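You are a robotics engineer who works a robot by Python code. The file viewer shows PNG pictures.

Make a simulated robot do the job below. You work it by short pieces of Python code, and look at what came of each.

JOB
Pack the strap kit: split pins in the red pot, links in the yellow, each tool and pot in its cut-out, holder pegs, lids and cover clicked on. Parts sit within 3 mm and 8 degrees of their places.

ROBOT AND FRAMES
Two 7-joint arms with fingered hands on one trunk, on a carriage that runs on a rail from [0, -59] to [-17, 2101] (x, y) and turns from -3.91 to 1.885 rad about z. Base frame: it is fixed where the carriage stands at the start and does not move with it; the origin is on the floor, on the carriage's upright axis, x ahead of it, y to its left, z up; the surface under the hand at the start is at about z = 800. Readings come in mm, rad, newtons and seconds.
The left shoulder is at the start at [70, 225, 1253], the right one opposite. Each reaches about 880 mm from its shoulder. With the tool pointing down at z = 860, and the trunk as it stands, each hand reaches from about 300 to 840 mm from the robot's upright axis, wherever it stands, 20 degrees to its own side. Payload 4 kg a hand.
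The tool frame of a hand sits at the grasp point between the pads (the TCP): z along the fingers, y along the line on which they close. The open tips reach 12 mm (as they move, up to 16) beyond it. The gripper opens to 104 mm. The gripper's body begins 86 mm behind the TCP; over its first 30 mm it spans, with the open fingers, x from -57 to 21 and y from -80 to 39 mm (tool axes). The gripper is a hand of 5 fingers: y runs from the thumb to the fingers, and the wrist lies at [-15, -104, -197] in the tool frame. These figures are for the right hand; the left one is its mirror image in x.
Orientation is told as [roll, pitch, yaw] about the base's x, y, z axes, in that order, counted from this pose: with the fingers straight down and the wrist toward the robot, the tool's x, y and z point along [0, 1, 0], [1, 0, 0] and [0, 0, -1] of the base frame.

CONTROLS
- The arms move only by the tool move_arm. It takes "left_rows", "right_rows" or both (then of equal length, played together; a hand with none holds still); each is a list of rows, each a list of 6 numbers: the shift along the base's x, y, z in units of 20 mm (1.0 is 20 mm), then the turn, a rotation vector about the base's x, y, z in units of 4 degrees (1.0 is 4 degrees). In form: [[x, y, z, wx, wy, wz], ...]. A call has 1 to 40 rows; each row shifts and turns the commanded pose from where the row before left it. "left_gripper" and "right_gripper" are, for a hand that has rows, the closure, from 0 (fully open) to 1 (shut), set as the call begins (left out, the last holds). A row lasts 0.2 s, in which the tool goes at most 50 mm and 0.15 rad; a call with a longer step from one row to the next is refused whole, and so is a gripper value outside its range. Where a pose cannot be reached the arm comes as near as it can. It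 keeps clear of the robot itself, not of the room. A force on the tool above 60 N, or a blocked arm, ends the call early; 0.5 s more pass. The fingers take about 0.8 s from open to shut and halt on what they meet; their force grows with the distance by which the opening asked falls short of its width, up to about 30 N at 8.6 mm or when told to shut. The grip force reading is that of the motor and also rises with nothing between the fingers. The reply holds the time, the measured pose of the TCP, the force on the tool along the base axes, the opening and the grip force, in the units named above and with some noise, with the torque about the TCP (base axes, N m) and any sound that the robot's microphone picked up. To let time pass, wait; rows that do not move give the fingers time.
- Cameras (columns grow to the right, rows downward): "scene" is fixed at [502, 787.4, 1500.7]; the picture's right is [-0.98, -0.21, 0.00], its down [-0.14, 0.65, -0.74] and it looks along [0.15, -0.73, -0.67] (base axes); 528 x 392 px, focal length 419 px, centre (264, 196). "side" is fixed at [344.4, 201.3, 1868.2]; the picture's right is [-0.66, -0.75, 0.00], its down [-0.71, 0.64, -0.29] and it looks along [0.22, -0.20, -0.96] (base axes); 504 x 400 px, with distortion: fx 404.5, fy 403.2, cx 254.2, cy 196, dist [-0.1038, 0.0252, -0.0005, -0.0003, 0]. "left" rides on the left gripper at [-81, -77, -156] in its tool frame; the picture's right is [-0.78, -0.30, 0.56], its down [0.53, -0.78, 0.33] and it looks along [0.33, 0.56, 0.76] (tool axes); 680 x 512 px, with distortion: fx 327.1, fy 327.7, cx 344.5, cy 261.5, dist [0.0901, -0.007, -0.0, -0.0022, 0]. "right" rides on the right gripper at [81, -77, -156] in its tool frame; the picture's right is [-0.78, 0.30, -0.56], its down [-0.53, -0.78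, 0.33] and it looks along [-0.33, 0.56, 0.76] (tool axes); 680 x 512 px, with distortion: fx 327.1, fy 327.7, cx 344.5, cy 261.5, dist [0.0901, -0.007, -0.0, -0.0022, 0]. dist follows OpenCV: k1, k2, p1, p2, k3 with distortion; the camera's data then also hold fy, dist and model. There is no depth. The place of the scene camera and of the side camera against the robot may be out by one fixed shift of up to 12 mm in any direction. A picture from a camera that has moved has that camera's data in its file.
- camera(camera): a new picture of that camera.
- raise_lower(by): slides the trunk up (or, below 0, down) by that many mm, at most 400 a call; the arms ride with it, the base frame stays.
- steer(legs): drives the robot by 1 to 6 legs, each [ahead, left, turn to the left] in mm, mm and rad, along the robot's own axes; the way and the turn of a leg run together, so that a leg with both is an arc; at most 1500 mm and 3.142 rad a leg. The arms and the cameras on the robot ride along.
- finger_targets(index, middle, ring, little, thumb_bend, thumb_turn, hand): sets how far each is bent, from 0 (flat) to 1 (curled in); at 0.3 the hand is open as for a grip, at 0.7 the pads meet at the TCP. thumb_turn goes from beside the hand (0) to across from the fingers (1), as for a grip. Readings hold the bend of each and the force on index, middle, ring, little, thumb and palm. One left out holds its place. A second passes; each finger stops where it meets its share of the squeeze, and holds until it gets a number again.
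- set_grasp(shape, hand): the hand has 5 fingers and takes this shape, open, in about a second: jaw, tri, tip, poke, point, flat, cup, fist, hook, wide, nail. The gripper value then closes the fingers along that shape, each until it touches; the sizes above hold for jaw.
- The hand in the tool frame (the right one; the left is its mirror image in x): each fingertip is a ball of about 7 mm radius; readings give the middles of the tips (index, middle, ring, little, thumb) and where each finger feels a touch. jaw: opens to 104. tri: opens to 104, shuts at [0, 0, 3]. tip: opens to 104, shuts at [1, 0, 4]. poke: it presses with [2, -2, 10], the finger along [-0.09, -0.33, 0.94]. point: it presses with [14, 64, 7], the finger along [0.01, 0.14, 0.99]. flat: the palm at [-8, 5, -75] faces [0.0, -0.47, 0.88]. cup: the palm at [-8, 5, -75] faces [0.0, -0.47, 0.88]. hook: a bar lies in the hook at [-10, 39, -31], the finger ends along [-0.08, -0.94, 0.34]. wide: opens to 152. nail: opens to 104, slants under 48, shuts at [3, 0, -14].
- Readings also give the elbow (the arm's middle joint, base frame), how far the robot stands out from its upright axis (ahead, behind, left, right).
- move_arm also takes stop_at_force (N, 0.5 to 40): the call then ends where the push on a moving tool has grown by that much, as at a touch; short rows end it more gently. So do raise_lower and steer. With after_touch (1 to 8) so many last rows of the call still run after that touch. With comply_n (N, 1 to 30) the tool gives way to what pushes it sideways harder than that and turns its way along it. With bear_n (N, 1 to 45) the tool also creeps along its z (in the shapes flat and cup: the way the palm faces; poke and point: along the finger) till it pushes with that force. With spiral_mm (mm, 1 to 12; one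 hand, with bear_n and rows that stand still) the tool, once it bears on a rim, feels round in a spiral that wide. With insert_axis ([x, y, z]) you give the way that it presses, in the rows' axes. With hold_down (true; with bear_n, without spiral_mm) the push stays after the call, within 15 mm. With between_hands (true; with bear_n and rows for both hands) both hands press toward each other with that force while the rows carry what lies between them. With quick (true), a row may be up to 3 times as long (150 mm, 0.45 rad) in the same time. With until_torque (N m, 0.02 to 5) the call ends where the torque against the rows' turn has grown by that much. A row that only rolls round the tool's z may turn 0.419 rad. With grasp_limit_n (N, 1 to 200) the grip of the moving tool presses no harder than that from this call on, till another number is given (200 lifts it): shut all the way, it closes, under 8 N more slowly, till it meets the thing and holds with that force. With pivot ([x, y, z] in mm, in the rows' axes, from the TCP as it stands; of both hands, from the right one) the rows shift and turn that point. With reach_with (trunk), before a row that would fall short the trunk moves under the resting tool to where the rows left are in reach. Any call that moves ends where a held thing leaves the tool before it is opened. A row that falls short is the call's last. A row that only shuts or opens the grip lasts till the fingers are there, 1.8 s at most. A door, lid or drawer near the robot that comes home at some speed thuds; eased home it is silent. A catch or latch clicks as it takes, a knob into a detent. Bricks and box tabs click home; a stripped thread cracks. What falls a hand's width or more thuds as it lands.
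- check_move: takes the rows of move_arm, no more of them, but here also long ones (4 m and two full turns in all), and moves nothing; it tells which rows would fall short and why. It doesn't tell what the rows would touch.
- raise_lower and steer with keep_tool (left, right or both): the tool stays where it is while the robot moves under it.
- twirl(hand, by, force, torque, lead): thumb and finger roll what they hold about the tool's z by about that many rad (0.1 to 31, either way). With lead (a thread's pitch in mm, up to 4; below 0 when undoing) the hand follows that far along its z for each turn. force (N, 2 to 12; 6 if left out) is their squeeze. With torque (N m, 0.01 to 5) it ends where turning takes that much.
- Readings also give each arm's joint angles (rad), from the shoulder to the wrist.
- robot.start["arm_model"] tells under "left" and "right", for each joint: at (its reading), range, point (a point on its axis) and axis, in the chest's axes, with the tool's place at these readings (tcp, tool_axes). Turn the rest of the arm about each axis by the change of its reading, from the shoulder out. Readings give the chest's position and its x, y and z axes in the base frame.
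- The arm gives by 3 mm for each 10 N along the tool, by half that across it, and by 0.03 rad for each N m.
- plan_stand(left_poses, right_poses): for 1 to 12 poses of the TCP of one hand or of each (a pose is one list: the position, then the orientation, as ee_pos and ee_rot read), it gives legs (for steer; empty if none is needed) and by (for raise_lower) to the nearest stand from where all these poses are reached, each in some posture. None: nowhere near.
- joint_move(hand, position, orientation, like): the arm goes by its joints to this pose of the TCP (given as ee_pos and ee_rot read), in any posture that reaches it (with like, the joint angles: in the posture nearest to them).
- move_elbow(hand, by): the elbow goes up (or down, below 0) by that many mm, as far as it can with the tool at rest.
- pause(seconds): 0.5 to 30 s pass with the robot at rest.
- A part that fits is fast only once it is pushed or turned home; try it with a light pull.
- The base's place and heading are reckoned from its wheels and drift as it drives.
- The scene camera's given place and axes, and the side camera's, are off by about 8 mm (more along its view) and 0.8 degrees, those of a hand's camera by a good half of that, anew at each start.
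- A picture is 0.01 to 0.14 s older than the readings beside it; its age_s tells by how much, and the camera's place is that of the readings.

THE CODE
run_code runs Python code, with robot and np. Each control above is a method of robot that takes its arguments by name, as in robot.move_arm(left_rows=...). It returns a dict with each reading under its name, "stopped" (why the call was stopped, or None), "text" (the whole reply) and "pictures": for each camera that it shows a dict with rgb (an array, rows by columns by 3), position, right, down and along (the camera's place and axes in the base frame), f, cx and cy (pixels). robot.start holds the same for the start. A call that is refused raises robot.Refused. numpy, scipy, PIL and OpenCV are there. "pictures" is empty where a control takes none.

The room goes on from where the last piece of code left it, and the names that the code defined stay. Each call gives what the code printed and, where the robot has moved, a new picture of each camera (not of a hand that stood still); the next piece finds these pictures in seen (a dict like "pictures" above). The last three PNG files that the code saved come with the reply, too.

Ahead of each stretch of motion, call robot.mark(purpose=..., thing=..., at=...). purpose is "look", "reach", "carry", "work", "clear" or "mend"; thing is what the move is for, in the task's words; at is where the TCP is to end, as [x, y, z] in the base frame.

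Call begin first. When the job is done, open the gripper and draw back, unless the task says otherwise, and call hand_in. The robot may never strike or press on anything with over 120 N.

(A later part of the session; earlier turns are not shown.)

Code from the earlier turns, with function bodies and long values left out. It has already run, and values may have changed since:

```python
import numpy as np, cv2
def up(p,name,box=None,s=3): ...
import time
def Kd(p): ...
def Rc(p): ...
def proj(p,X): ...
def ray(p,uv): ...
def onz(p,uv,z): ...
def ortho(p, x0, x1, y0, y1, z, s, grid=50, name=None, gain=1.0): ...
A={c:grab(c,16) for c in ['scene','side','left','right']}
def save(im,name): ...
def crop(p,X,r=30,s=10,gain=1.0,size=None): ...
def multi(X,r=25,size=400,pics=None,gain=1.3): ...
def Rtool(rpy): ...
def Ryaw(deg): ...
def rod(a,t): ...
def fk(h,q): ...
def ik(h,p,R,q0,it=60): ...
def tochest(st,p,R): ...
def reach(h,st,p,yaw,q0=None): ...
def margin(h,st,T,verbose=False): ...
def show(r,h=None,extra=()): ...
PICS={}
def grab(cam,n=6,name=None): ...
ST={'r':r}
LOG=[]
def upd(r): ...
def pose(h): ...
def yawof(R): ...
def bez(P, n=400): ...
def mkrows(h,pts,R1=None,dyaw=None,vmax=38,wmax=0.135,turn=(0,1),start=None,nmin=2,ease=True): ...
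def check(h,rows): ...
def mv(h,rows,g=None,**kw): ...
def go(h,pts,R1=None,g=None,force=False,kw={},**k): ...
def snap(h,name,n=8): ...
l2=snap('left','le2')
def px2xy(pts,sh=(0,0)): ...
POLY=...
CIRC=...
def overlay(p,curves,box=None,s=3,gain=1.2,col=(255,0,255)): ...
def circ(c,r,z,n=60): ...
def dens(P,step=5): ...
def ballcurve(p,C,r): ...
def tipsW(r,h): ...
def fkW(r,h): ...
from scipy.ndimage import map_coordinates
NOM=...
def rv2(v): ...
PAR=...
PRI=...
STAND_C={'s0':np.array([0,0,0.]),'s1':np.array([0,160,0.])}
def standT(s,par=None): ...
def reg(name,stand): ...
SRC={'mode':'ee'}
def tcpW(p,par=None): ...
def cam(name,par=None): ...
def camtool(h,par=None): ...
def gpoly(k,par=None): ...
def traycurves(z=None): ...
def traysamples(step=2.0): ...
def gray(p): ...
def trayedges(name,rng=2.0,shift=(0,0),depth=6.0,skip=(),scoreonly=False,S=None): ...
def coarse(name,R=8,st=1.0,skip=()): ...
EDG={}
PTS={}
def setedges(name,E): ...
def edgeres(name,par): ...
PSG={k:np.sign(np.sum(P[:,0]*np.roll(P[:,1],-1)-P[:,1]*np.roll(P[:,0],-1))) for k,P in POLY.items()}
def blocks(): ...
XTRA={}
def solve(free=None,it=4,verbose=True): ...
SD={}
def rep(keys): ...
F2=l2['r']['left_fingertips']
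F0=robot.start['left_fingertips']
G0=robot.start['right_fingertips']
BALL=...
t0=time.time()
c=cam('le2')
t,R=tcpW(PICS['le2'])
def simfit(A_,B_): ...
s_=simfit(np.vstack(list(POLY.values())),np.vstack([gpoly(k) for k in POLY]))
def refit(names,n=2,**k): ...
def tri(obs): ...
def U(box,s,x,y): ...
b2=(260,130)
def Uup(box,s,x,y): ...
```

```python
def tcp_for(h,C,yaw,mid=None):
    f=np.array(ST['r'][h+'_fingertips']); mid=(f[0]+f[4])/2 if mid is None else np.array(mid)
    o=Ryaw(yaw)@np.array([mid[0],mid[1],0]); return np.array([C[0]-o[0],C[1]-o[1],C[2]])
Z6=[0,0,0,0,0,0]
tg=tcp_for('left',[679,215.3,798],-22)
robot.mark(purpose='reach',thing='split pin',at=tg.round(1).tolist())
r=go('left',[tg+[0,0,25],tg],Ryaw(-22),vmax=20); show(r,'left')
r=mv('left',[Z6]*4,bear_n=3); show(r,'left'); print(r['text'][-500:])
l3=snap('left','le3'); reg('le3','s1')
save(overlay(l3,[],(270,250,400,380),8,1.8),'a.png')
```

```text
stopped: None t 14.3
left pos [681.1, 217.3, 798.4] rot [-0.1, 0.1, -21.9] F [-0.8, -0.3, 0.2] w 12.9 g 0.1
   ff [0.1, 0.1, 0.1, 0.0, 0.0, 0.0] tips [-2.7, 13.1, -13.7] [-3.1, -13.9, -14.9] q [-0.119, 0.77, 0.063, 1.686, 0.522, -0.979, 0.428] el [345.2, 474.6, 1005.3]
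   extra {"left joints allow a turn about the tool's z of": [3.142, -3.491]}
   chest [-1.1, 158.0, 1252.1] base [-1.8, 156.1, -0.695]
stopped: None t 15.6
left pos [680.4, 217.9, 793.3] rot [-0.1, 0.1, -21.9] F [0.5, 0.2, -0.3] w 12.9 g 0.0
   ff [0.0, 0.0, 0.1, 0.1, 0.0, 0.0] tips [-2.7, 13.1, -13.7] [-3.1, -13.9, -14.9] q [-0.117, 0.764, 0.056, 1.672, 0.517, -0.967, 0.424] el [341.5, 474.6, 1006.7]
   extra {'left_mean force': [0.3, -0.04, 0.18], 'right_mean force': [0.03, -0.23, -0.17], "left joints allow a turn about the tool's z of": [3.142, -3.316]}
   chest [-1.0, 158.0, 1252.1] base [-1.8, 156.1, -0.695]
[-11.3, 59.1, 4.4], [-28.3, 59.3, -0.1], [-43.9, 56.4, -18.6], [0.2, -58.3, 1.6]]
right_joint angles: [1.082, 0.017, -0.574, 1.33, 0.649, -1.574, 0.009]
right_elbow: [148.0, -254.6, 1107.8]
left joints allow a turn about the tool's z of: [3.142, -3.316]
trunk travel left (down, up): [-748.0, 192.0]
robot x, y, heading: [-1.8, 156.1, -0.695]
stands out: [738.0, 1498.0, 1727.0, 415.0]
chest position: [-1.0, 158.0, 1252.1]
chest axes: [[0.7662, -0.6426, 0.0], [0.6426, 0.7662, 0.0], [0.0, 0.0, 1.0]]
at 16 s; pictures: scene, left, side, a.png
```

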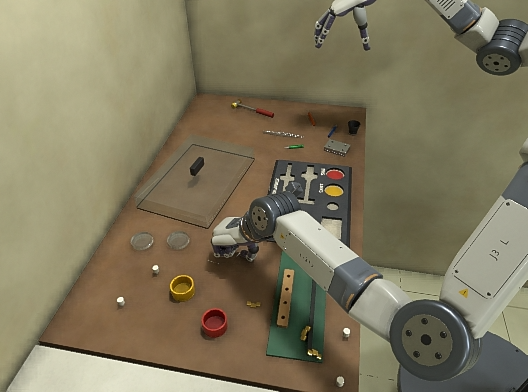

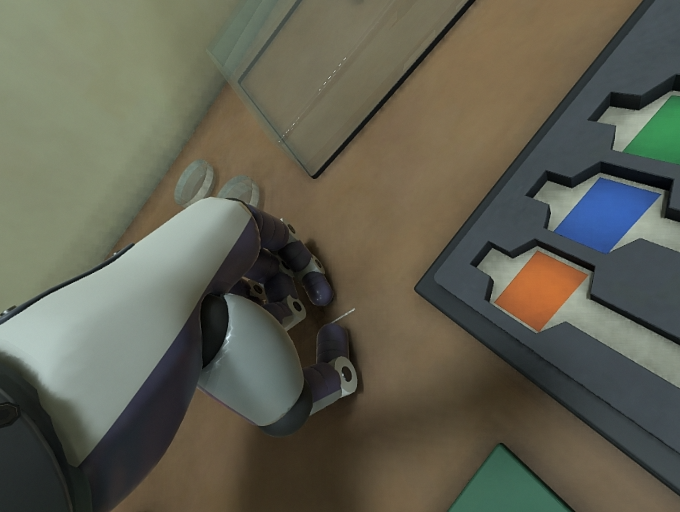

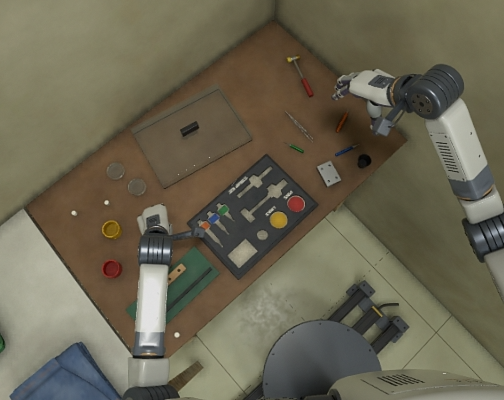

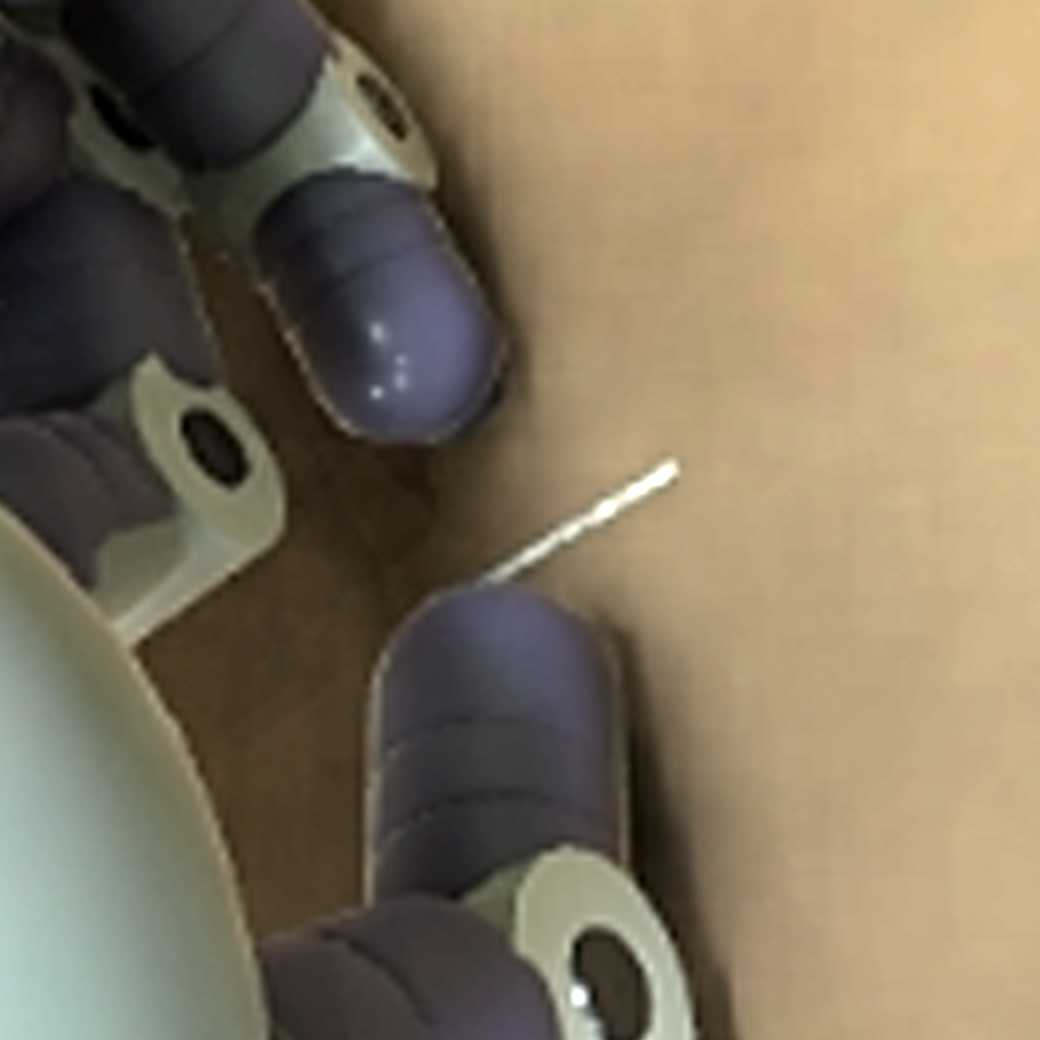

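```python
def addpic(name,R=4,skip=()):
    b=coarse(name,R,.5,skip=skip); E=trayedges(name,shift=np.array(b[1:]),skip=skip); setedges(name,E); solve(free=['n_'+name],it=3,verbose=False)
    E=trayedges(name,skip=skip); setedges(name,E); print(name,'coarse',np.round(b,1),len(E))
def addpt(key,obs,sg=.4,X=None,zt=None):
    for nm,uv in obs.items(): PTS.setdefault(nm,{})[key]=(uv[0],uv[1],sg)
    if 'p_'+key not in PAR:
        if X is None: X=tri(obs)[0] if zt is None else onz(cam(list(obs)[0]),list(obs.values())[0],PAR['zt'][0]+zt)
        PAR['p_'+key]=np.array(X,float); PRI['p_'+key]=(np.array(X,float),np.full(3,50.))
    if zt is not None: XTRA['z'+key]=(lambda par,key=key,zt=zt:np.array([(par['p_'+key][2]-par['zt'][0]-zt)/.25]),['p_'+key,'zt'])
addpic('le3')
addpt('P1b',{'le2':U(b2,3.7,538,733),'le0':Uup((290,160),9,1251,462),'le3':U((270,250),8,678,466)},zt=.6)
addpt('P1a',{'le2':U(b2,3.7,430,797),'le0':Uup((290,160),9,1105,501)},zt=.6)
solve(it=3); rep(['zf','zt','m_left','n_le2','n_le3','p_P1a','p_P1b'])
t,R=tcpW(PICS['le3']); print(t+R@[-3,-.3,-14.3], (PAR['p_P1a']+PAR['p_P1b'])/2, R.T@((PAR['p_P1a']+PAR['p_P1b'])/2-t))
```

```text
le3 coarse [14.9 -0.5 -0.5] 104
{'Ele0': (0.14, 306), 'Eri0': (0.16, 151), 'Ele1': (0.19, 348), 'Eri1': (0.18, 152), 'Ele2': (0.17, 106), 'Ele3': (0.17, 104), 'Ple2': (0.15, 4), 'Ple0': (0.23, 4), 'Ple3': (0.5, 2), 'Bl2i': (1.25, 2), 'Bl2t': (0.48, 2), 'Bl0i': (0.93, 2), 'Bl0m': (0.82, 2), 'Bl0r': (1.13, 2), 'Bl0t': (0.52, 2), 'Br0i': (0.54, 2), 'Br0m': (0.37, 2), 'Br0r': (1.55, 2), 'Br0t': (0.56, 2), 'XzP1b': (0.13, 1), 'XzP1a': (0.02, 1)}
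zf [809.46] sd [0.93]
zt [796.01] sd [1.67]
m_left [-3.2685, -0.1256, 4.8394, 0.0022, 0.0001, -0.0057] sd [0.5962, 0.5177, 0.567, 0.0022, 0.0022, 0.0021]
n_le2 [0.8724, 0.3915, 0.5486, -0.0005, -0.0001, 0.0002] sd [0.4063, 0.3935, 0.5038, 0.0014, 0.0015, 0.0013]
n_le3 [0.5531, -0.0292, -0.417, 0.0009, -0.0001, 0.0004] sd [0.4352, 0.4154, 0.4958, 0.0014, 0.0015, 0.0013]
p_P1a [684.95, 227.63, 796.62] sd [1.04, 0.63, 1.69]
p_P1b [675.05, 204.05, 796.58] sd [1.0, 0.5, 1.67]
[679.57663772 215.20860544 807.18674254] [680.00072154 215.84140379 796.59970687] [-2.2425139  -0.13026784 -3.71401819]
at 16 s; pictures: none, as the robot has not moved
```

```python
r=mv('left',[[0,0,-.1,0,0,0]]+[Z6]*6,bear_n=3); show(r,'left')
if r['left_mean force'][2]>1.5:
    robot.mark(purpose='reach',thing='split pin',at=r['left_ee_pos'])
    r=mv('left',[Z6]*4,g=1,grasp_limit_n=5,bear_n=3); show(r,'left')
    robot.mark(purpose='carry',thing='split pin',at=[680,218,825])
    r=mv('left',[[0,0,.4,0,0,0]]*4); show(r,'left')
l4=snap('left','le4'); reg('le4','s1')
save(overlay(l4,[],(270,250,400,380),8,1.8),'a.png')
```

```text
stopped: None t 17.3
left pos [680.0, 217.5, 792.7] rot [-0.1, -0.1, -21.9] F [0.0, 0.7, 4.5] w 12.9 g 0.0
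   ff [4.0, 0.0, 0.0, 0.0, 0.0, 0.1] tips [-3.3, 13.0, -13.6] [-3.1, -13.9, -14.9] q [-0.115, 0.761, 0.056, 1.669, 0.515, -0.96, 0.422] el [341.0, 471.6, 1007.3]
   extra {'left_mean force': [-0.66, 0.58, 3.5], 'left_touch': [[-6.0, 15.0, -7.3], None, None, None, None], 'right_mean force': [-0.01, -0.18, 0.18], "left joints allow a turn about the tool's z of": [3.142, -3.316]}
   chest [-1.6, 158.0, 1252.1] base [-1.8, 156.1, -0.695]
stopped: None t 19.3
left pos [679.8, 217.6, 792.5] rot [-0.2, 0.1, -22.0] F [1.1, -1.3, 2.5] w 0.2 g 4.9
   ff [0.0, 0.0, 0.0, 0.0, 0.0, 0.0] tips [-4.0, 3.4, -14.0] [-2.6, -6.8, -15.6] q [-0.115, 0.763, 0.056, 1.669, 0.515, -0.963, 0.422] el [341.0, 471.6, 1007.3]
   extra {'left_mean force': [0.82, -0.46, 2.47], 'right_mean force': [-0.07, 0.11, -0.08], "left joints allow a turn about the tool's z of": [3.142, -3.316]}
   chest [-1.3, 157.9, 1252.1] base [-1.8, 156.1, -0.695]
stopped: None t 20.7
left pos [681.1, 217.1, 823.7] rot [-0.2, 0.1, -22.0] F [0.3, -0.7, 0.2] w 0.2 g 4.9
   ff [0.0, 0.0, 0.0, 0.0, 0.0, 0.0] tips [-4.0, 3.4, -14.0] [-2.6, -6.8, -15.6] q [-0.12, 0.798, 0.087, 1.74, 0.545, -1.037, 0.442] el [346.4, 479.1, 1014.2]
   extra {"left joints allow a turn about the tool's z of": [3.142, -3.491]}
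   chest [-1.3, 158.8, 1251.7] base [-1.8, 156.1, -0.695]
at 21 s; pictures: scene, left, side, a.png
```

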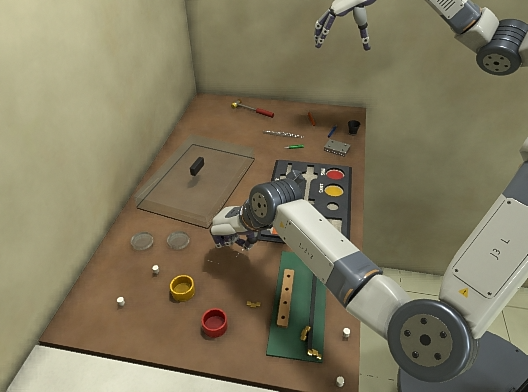

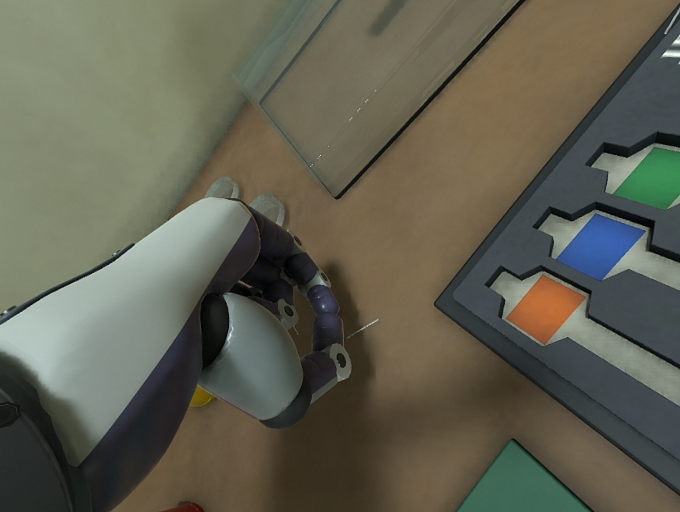

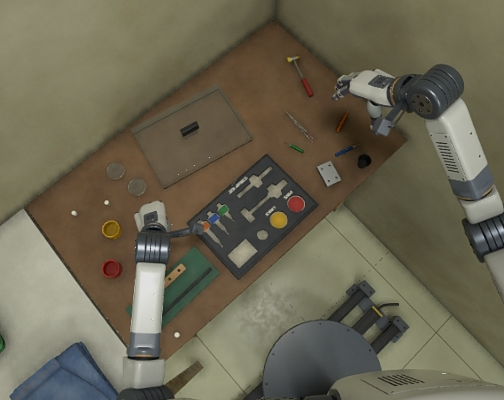

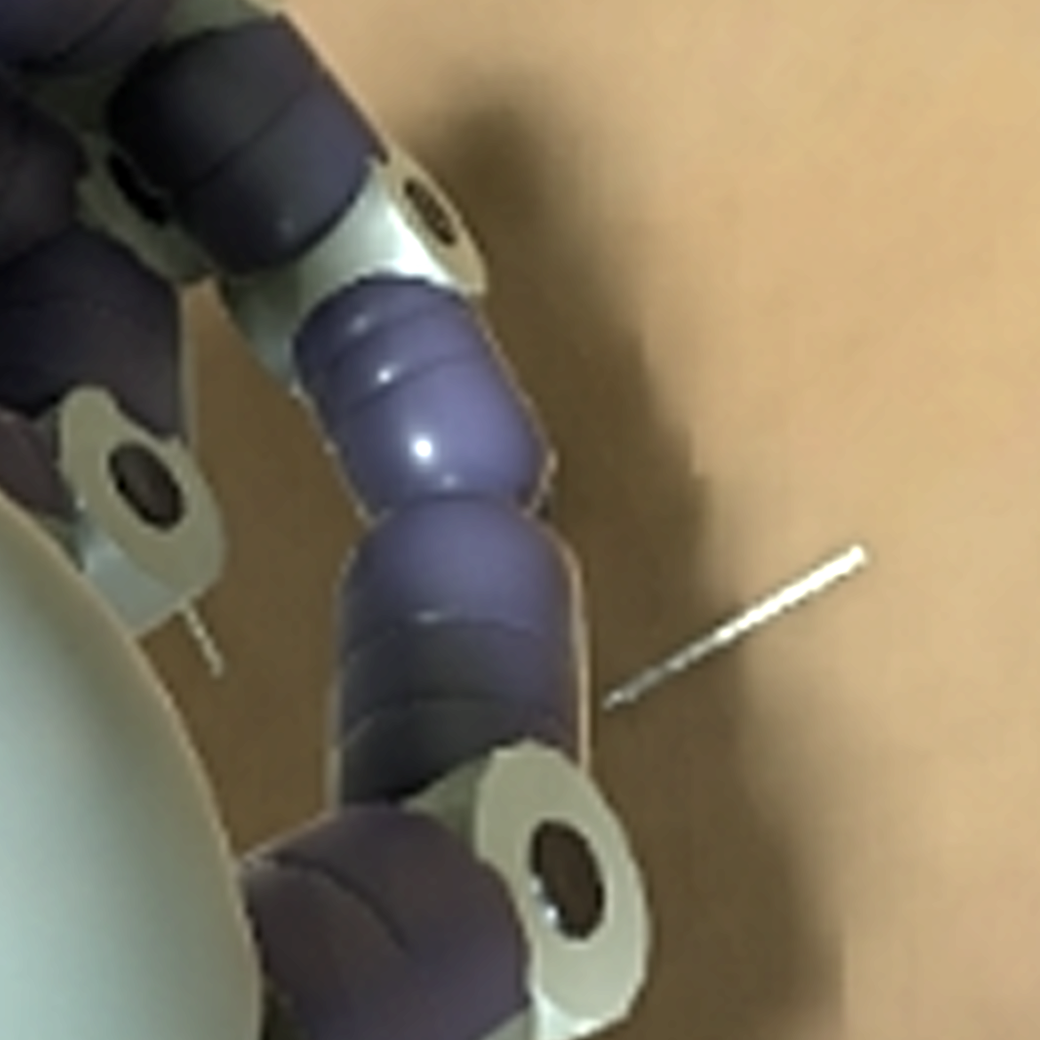

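```python
addpic('le4'); solve(it=2,verbose=False)
c=cam('le4'); B4=(270,250)
print(onz(c,[U(B4,8,605,706),U(B4,8,864,549)],PAR['zt'][0]+.6), PAR['p_P1a'],PAR['p_P1b'],PAR['zt'],PAR['zf'])
for x in LOG[-4:]: print(x['left_ee_pos'],x['left_moment'],x['left_ft_force'],x['left_bend'],x['left_fingertips'][0],x['left_fingertips'][4])
save(np.hstack([overlay(PICS['le3'],[],(300,275,360,345),12,2.5),overlay(l4,[],(300,275,360,345),12,2.5)]),'a.png')
save(np.hstack([overlay(PICS['le1'],[],(350,400,410,470),12,2.),overlay(PICS['ri1'],[],(280,400,340,470),12,1.5)]),'b.png')
save(np.hstack([overlay(PICS['sc1'],[],(300,0,390,60),9,1.3),overlay(PICS['sc0'],[],(370,150,430,210),9,1.3)]),'c.png')
```

```text
le4 coarse [19.9  0.5  0. ] 114
[[685.31629588 227.8492994  796.83251716]
 [676.08718881 203.8338757  796.83251716]] [685.09820621 227.65480291 796.83895218] [675.18831964 204.04911579 796.79991906] [796.23251716] [809.81463272]
[680.4, 217.9, 793.3] [0.01, 0.0, -0.03] [0.5, 0.2, -0.3] [0.73, 0.93, 0.95, 0.96, 0.5, 1.0] [-2.7, 13.1, -13.7] [-3.1, -13.9, -14.9]
[680.0, 217.5, 792.7] [-0.02, -0.06, -0.03] [0.0, 0.7, 4.5] [0.74, 0.93, 0.95, 0.96, 0.5, 1.0] [-3.3, 13.0, -13.6] [-3.1, -13.9, -14.9]
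[679.8, 217.6, 792.5] [-0.02, 0.0, -0.01] [1.1, -1.3, 2.5] [0.77, 0.98, 1.0, 1.0, 0.5, 1.0] [-4.0, 3.4, -14.0] [-2.6, -6.8, -15.6]
[681.1, 217.1, 823.7] [0.0, -0.01, 0.01] [0.3, -0.7, 0.2] [0.77, 1.0, 1.0, 1.0, 0.5, 1.0] [-4.0, 3.4, -14.0] [-2.6, -6.8, -15.6]
at 21 s; pictures: a.png, b.png, c.png
```

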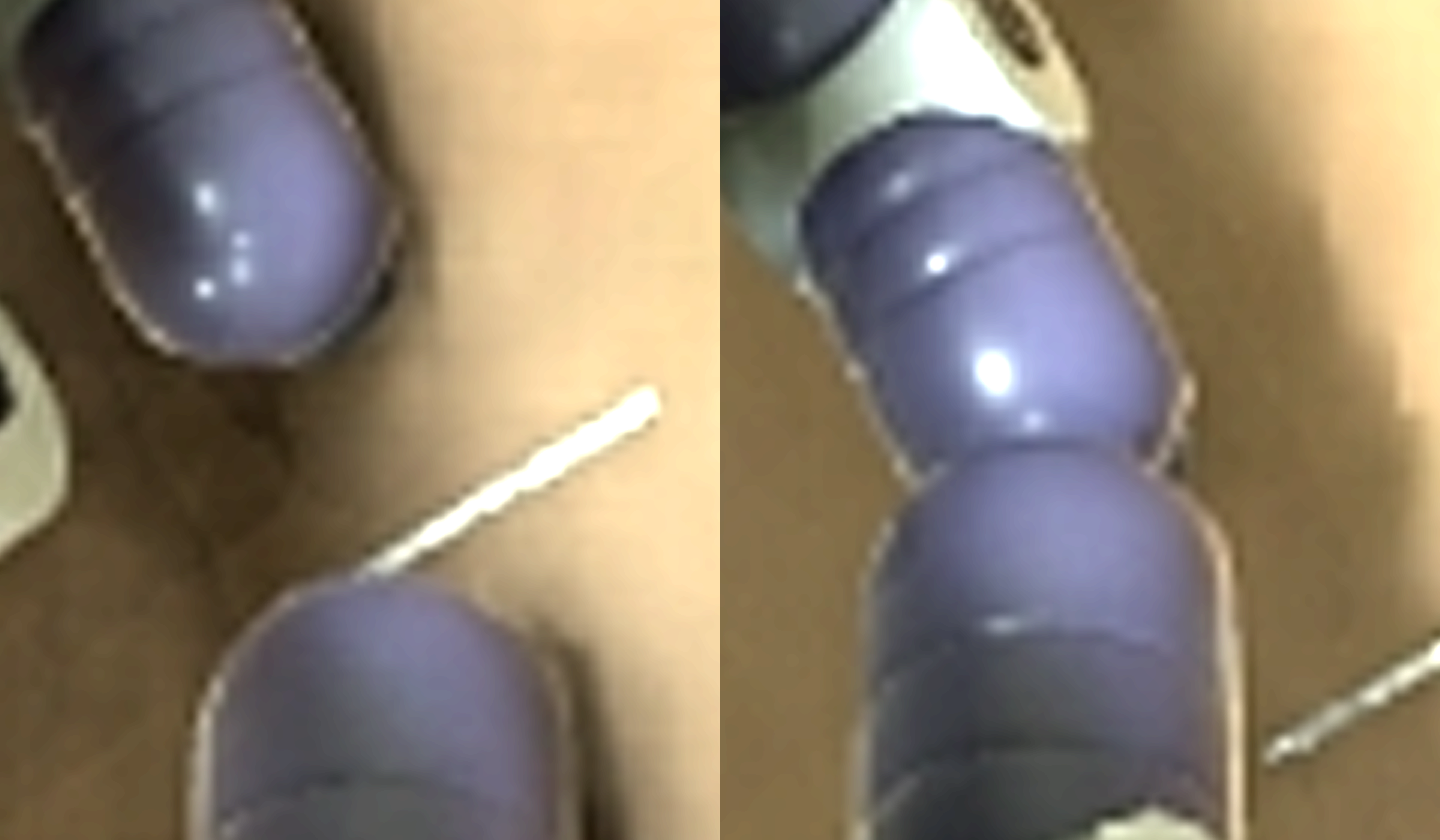

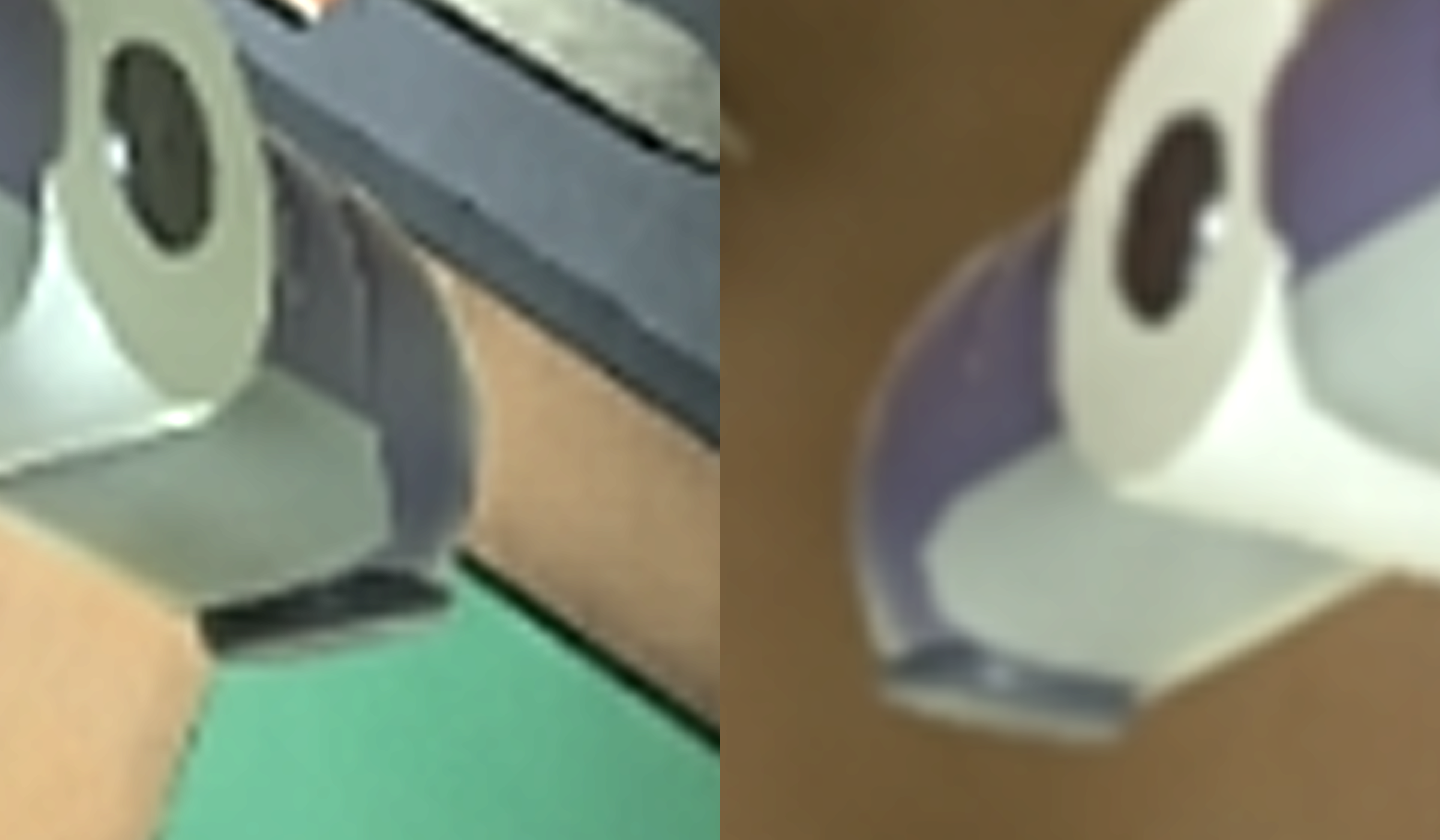

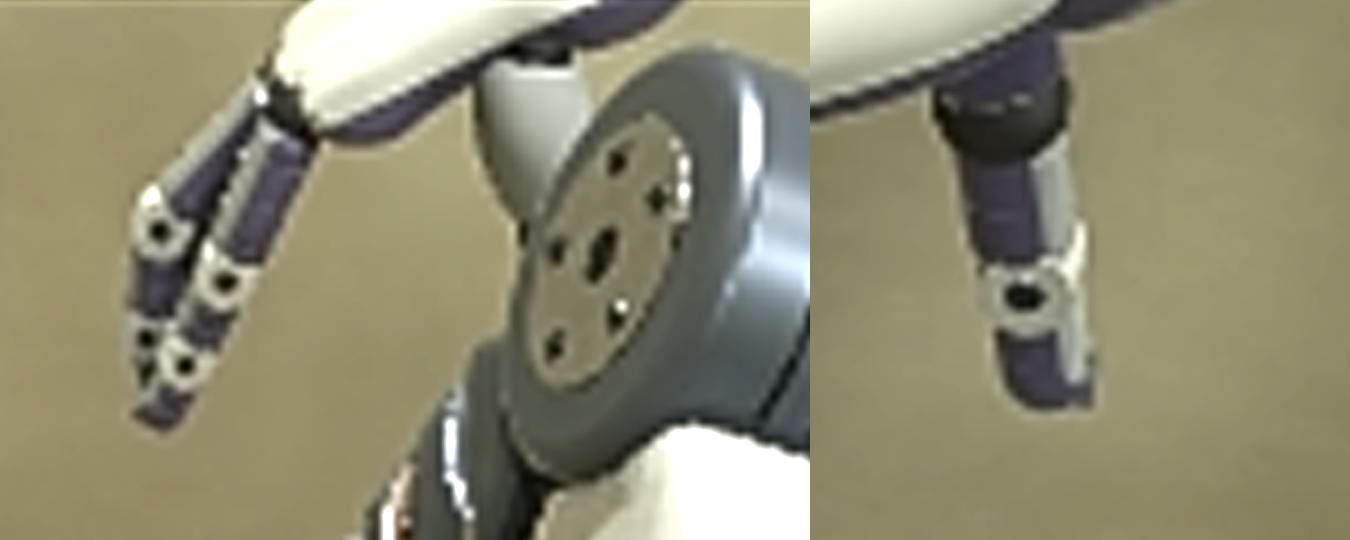

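```python
ct=camtool('left')
def onx(c,uv,x):
    v=ray(c,uv)[0]; return c['position']+v*(x-c['position'][0])/v[0]
for nm,uv,tip in [('idx open',(318.1,263.4),(-2.7,13.1,-13.7)),('idx shut',(323.8,276.3),(-4,3.4,-14)),('th open',(346.3,372.5),(-3.1,-13.9,-14.9)),('th shut',(340.8,360),(-2.6,-6.8,-15.6))]:
    for x in (-8,-10,-12,-14):
        X=onx(ct,uv,x); d=np.array(tip)-X; print(nm,x,X.round(1),'len yz',np.hypot(d[1],d[2]).round(1),'slant',np.degrees(np.arctan2(abs(d[1]),d[2])).round(0))
for uv in [(332.9,297.9),(325,305.4)]:
    v=ray(ct,uv)[0]; print([ (ct['position']+v*(z-ct['position'][2])/v[2]).round(1).tolist() for z in (-6,-4.5,-3)])
print([ (ct['position']+ray(ct,U((300,275),12,1185-720,468))[0]*(z-ct['position'][2])/ray(ct,U((300,275),12,1185-720,468))[0][2]).round(1).tolist() for z in (-6,-4.5,-3)])
# thumb nail in jaw shape
for uv in [U((350,400),12,455,598),U((350,400),12,212,652)]:
    print([onx(ct,uv,x).round(1).tolist() for x in (-6,-4,4,6)])
print(onx(ct,U((350,400),12,160,150),-8),onx(ct,U((350,400),12,160,150),-10))
```

```text
idx open -8 [ -8.   31.  -14.5] len yz 18.0 slant 87.0
idx open -10 [-10.   28.2 -18.1] len yz 15.7 slant 74.0
idx open -12 [-12.   25.4 -21.6] len yz 14.6 slant 57.0
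idx open -14 [-14.   22.5 -25.2] len yz 14.9 slant 39.0
idx shut -8 [ -8.   22.4 -12.7] len yz 19.1 slant 94.0
idx shut -10 [-10.   19.8 -16.3] len yz 16.6 slant 82.0
idx shut -12 [-12.   17.2 -19.9] len yz 15.0 slant 67.0
idx shut -14 [-14.   14.6 -23.5] len yz 14.7 slant 50.0
th open -8 [ -8.  -34.2 -19.8] len yz 20.9 slant 77.0
th open -10 [-10.  -35.3 -23.2] len yz 23.0 slant 69.0
th open -12 [-12.  -36.5 -26.6] len yz 25.4 slant 63.0
th open -14 [-14.  -37.6 -30.1] len yz 28.1 slant 57.0
th shut -8 [ -8.  -28.5 -21.3] len yz 22.4 slant 75.0
th shut -10 [-10.  -29.7 -24.7] len yz 24.7 slant 68.0
th shut -12 [-12.  -31.  -28.1] len yz 27.3 slant 63.0
th shut -14 [-14.  -32.3 -31.5] len yz 30.0 slant 58.0
[[-5.7, 11.2, -6.0], [-4.8, 12.1, -4.5], [-4.0, 13.0, -3.0]]
[[0.7, 9.8, -6.0], [1.6, 10.7, -4.5], [2.5, 11.6, -3.0]]
[[-6.1, 0.5, -6.0], [-5.2, 1.3, -4.5], [-4.4, 2.1, -3.0]]
[[-6.0, -66.0, -0.8], [-4.0, -65.7, 3.0], [4.0, -64.5, 18.3], [6.0, -64.3, 22.1]]
[[-6.0, -66.1, -18.5], [-4.0, -65.8, -15.1], [4.0, -64.6, -1.6], [6.0, -64.3, 1.7]]
[ -8.         -51.31144194 -15.57893401] [-10.         -51.99415771 -19.11874142]
at 21 s; pictures: none, as the robot has not moved
```

```python
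robot.mark(purpose='mend',thing='split pin',at=ST['r']['left_ee_pos'])
r=mv('left',[Z6],g=1,grasp_limit_n=200); show(r,'left'); print(r['left_fingertips'],r['left_bend'])
l5=snap('left','le5'); reg('le5','s1')
save(np.hstack([overlay(l4,[],(300,275,360,345),12,2.5),overlay(l5,[],(300,275,360,345),12,2.5)]),'a.png')
```

```text
stopped: None t 21.5
left pos [681.0, 217.2, 823.7] rot [-0.2, 0.1, -22.0] F [-0.2, -0.4, 0.1] w 0.2 g 30.1
   ff [0.0, 0.0, 0.0, 0.1, 0.0, 0.1] tips [-4.0, 3.4, -14.0] [-2.3, -7.0, -15.0] q [-0.122, 0.798, 0.087, 1.742, 0.545, -1.035, 0.442] el [345.7, 484.8, 1015.3]
   extra {'left_mean force': [-0.05, -0.15, 0.12], 'right_mean force': [-0.07, -0.31, -0.12], "left joints allow a turn about the tool's z of": [3.142, -3.491]}
   chest [-1.2, 158.8, 1251.8] base [-1.8, 156.1, -0.695]
[[-4.0, 3.4, -14.0], [8.4, -3.1, -56.9], [25.0, -4.2, -65.0], [36.4, -6.2, -70.7], [-2.3, -7.0, -15.0]] [0.77, 1.0, 1.0, 1.0, 0.5, 1.0]
at 21 s; pictures: scene, side, a.png
```

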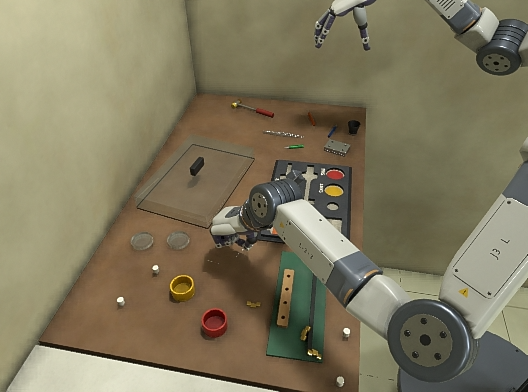

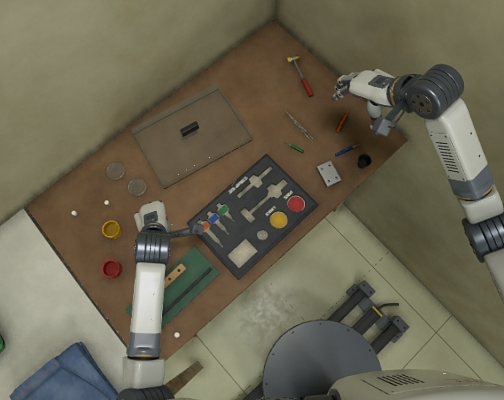

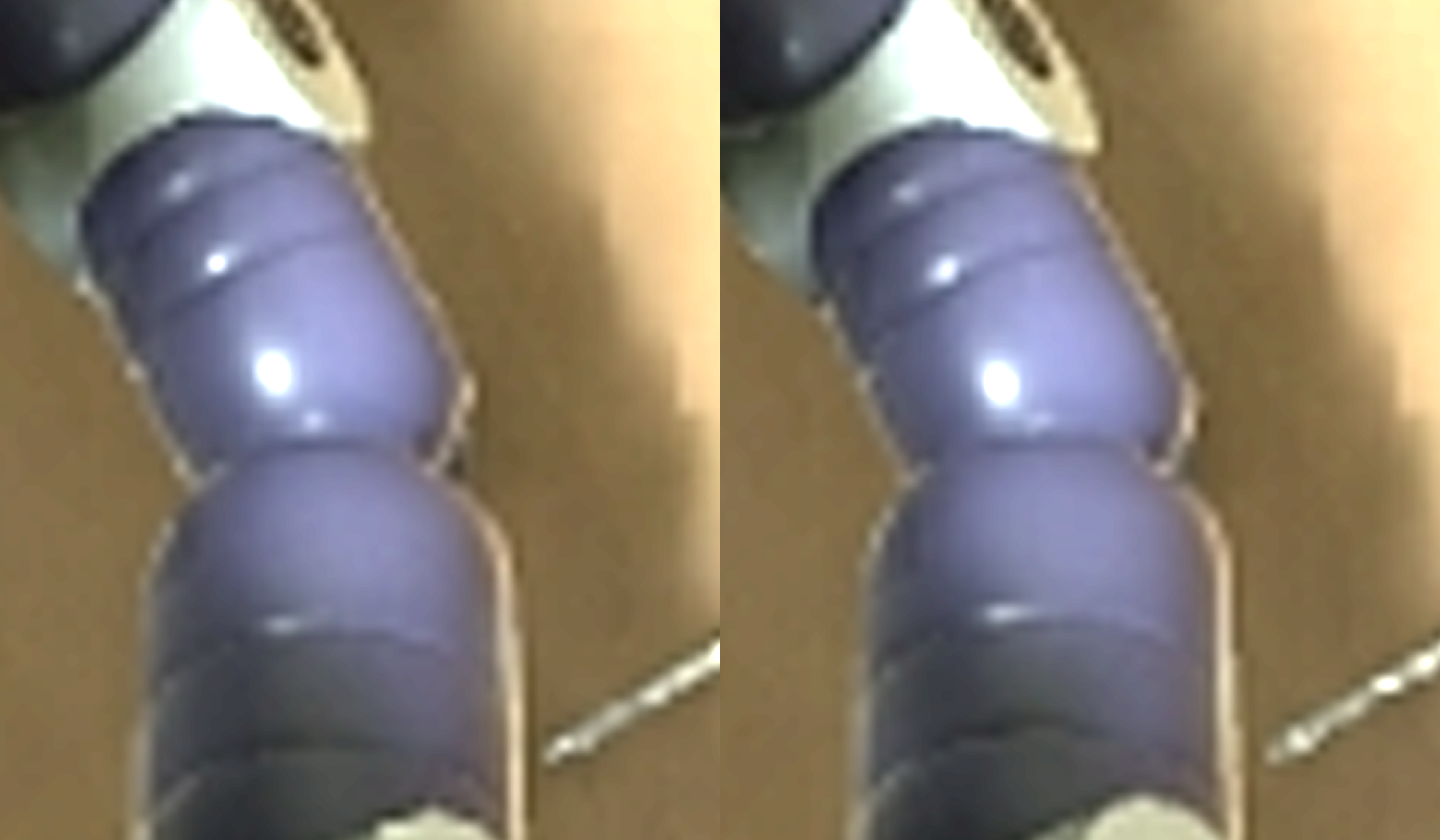

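```python
for yw in (-112,68):
    q,ep,er,pts=reach('left',(158,-.698,1252),[680,216,800],yw,ST['r']['left_joint angles']); print(yw,q.round(2),ep,pts[3].round())
C1=np.array([680.7,215.8,0]); yw=np.degrees(np.arctan2(227.85-203.83,685.32-676.09))-180; print(yw)
tg=tcp_for('left',C1+[0,0,800],yw,mid=(-2.5,-.3))
robot.mark(purpose='mend',thing='split pin',at=tg.round(1).tolist())
r=go('left',[tg],Ryaw(yw),g=0.77,kw=dict(grasp_limit_n=5)); show(r,'left'); print(r['left_fingertips'],r['left_bend'])
l6=snap('left','le6'); reg('le6','s1')
save(overlay(l6,[],(270,250,400,380),8,1.8),'a.png')
```

```text
-112 [ 0.39  0.92 -0.32  1.03  1.64 -1.39 -1.63] 0.0017720431019985995 [ 444.  427. 1065.]
68 [ 0.32  0.28  0.12  1.43 -0.43 -1.83  1.56] 0.02550774957778595 [352. 283. 949.]
-111.01992631643341
stopped: None t 24.6
left pos [683.4, 214.2, 799.6] rot [0.3, 0.0, -110.6] F [0.5, 0.1, 0.3] w 23.7 g 0.0
   ff [0.0, 0.0, 0.0, 0.0, 0.0, 0.1] tips [-2.1, 18.9, -12.8] [-3.7, -19.7, -15.1] q [0.382, 0.897, -0.269, 1.03, 1.597, -1.4, -1.613] el [442.6, 423.6, 1061.2]
   extra {"left joints allow a turn about the tool's z of": [1.571, -4.887]}
   chest [-1.3, 158.9, 1251.8] base [-1.8, 156.1, -0.695]
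[[-2.1, 18.9, -12.8], [8.7, -3.9, -47.3], [24.8, -6.3, -56.5], [36.1, -7.6, -62.5], [-3.7, -19.7, -15.1]] [0.71, 0.93, 0.95, 0.96, 0.5, 1.0]
at 25 s; pictures: scene, left, side, a.png
```

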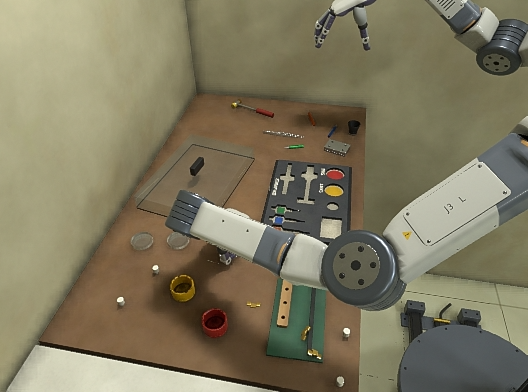

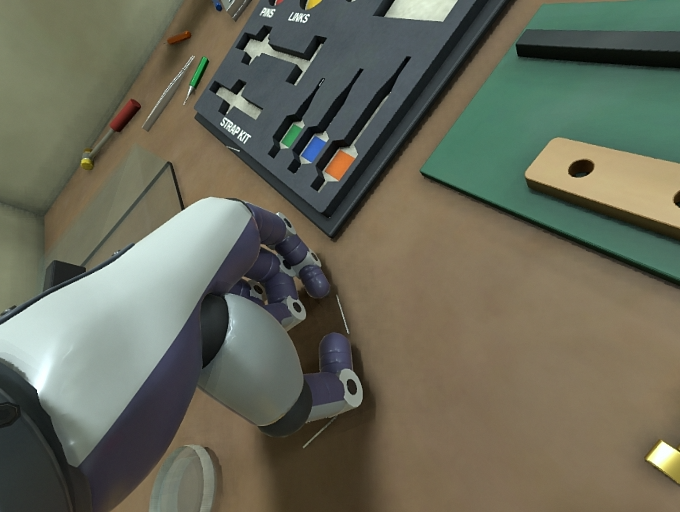

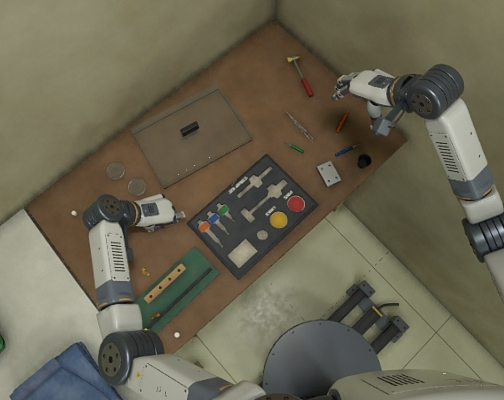

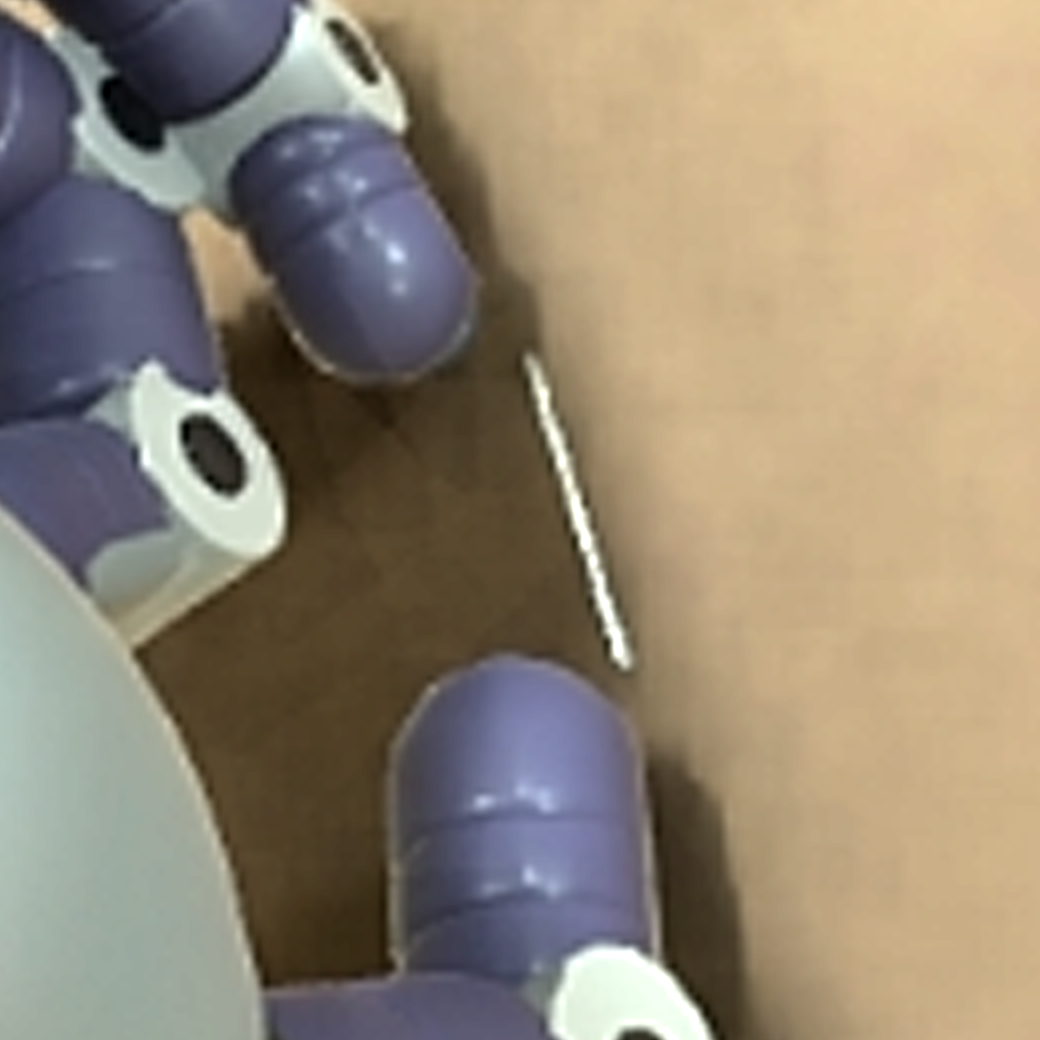

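```python
addpic('le6',R=5)
addpt('P1c',{'le4':U(B4,8,605,706),'le6':U(B4,8,626,668)},zt=.6)
addpt('P1d',{'le4':U(B4,8,864,549),'le6':U(B4,8,530,354)},zt=.6)
F6=l6['r']['left_fingertips']
BALL['l6i']=('left',F6[0],U(B4,8,378,283),.7); BALL['l6t']=('left',F6[4],U(B4,8,514,778),.7)
solve(it=3); refit(['le6'],1); rep(['zf','zt','m_left','n_le2','n_le3','n_le4','n_le6','p_P1c','p_P1d'])
t,R=tcpW(PICS['le6']); print('in tool',R.T@(PAR['p_P1c']-t),R.T@(PAR['p_P1d']-t))
save(overlay(cam('le6'),traycurves(),(180,0,480,250),5,1.4),'a.png')
save(np.hstack([overlay(l6,[],(210,120,270,180),12,1.6),overlay(l6,[],(275,65,355,145),9,1.6)]),'b.png')
```

```text
le6 coarse [46.2 -3.  -5. ] 423
{'Ele0': (0.16, 306), 'Eri0': (0.19, 151), 'Ele1': (0.22, 348), 'Eri1': (0.21, 152), 'Ele2': (0.14, 106), 'Ele3': (0.17, 104), 'Ele4': (0.15, 114), 'Ele6': (0.16, 423), 'Ple2': (0.18, 4), 'Ple0': (0.85, 4), 'Ple3': (0.29, 2), 'Ple4': (0.33, 4), 'Ple6': (0.25, 4), 'Bl2i': (1.29, 2), 'Bl2t': (0.69, 2), 'Bl0i': (0.88, 2), 'Bl0m': (0.95, 2), 'Bl0r': (1.0, 2), 'Bl0t': (0.77, 2), 'Br0i': (0.48, 2), 'Br0m': (0.29, 2), 'Br0r': (1.64, 2), 'Br0t': (0.65, 2), 'Bl6i': (0.73, 2), 'Bl6t': (0.67, 2), 'XzP1b': (0.04, 1), 'XzP1a': (0.06, 1), 'XzP1c': (0.02, 1), 'XzP1d': (0.07, 1)}
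{'Ele0': (0.17, 306), 'Eri0': (0.2, 151), 'Ele1': (0.22, 348), 'Eri1': (0.21, 152), 'Ele2': (0.13, 106), 'Ele3': (0.17, 104), 'Ele4': (0.15, 114), 'Ele6': (0.16, 422), 'Ple2': (0.18, 4), 'Ple0': (0.84, 4), 'Ple3': (0.28, 2), 'Ple4': (0.34, 4), 'Ple6': (0.25, 4), 'Bl2i': (1.29, 2), 'Bl2t': (0.69, 2), 'Bl0i': (0.88, 2), 'Bl0m': (0.95, 2), 'Bl0r': (1.0, 2), 'Bl0t': (0.77, 2), 'Br0i': (0.48, 2), 'Br0m': (0.29, 2), 'Br0r': (1.64, 2), 'Br0t': (0.64, 2), 'Bl6i': (0.74, 2), 'Bl6t': (0.67, 2), 'XzP1b': (0.04, 1), 'XzP1a': (0.06, 1), 'XzP1c': (0.01, 1), 'XzP1d': (0.08, 1)}
zf [812.8] sd [0.66]
zt [797.5] sd [0.71]
m_left [-4.6115, -1.4482, 4.2962, -0.0021, 0.0014, -0.0094] sd [0.4321, 0.3317, 0.4856, 0.0014, 0.0014, 0.0018]
n_le2 [1.1365, 0.0016, 0.9454, -0.0004, -0.0002, 0.0002] sd [0.337, 0.3342, 0.4302, 0.0014, 0.0015, 0.0012]
n_le3 [1.0718, -0.3748, 0.4985, 0.0003, 0.0002, 0.0004] sd [0.3317, 0.3402, 0.3989, 0.0014, 0.0015, 0.0012]
n_le4 [-0.2126, -0.4719, -0.5462, -0.0001, 0.0003, 0.0014] sd [0.3286, 0.3337, 0.4143, 0.0014, 0.0015, 0.0012]
n_le6 [1.6727, 2.3137, -0.5582, -0.0014, -0.0004, -0.0009] sd [0.3443, 0.5419, 0.4636, 0.0013, 0.0013, 0.0011]
p_P1c [684.26, 227.14, 798.1] sd [0.47, 0.4, 0.71]
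p_P1d [675.0, 203.16, 798.08] sd [0.44, 0.39, 0.71]
in tool [-4.51863157 -9.656131    0.89833322] [-4.71128856 16.04802876  0.94584676]
at 25 s; pictures: a.png, b.png
```

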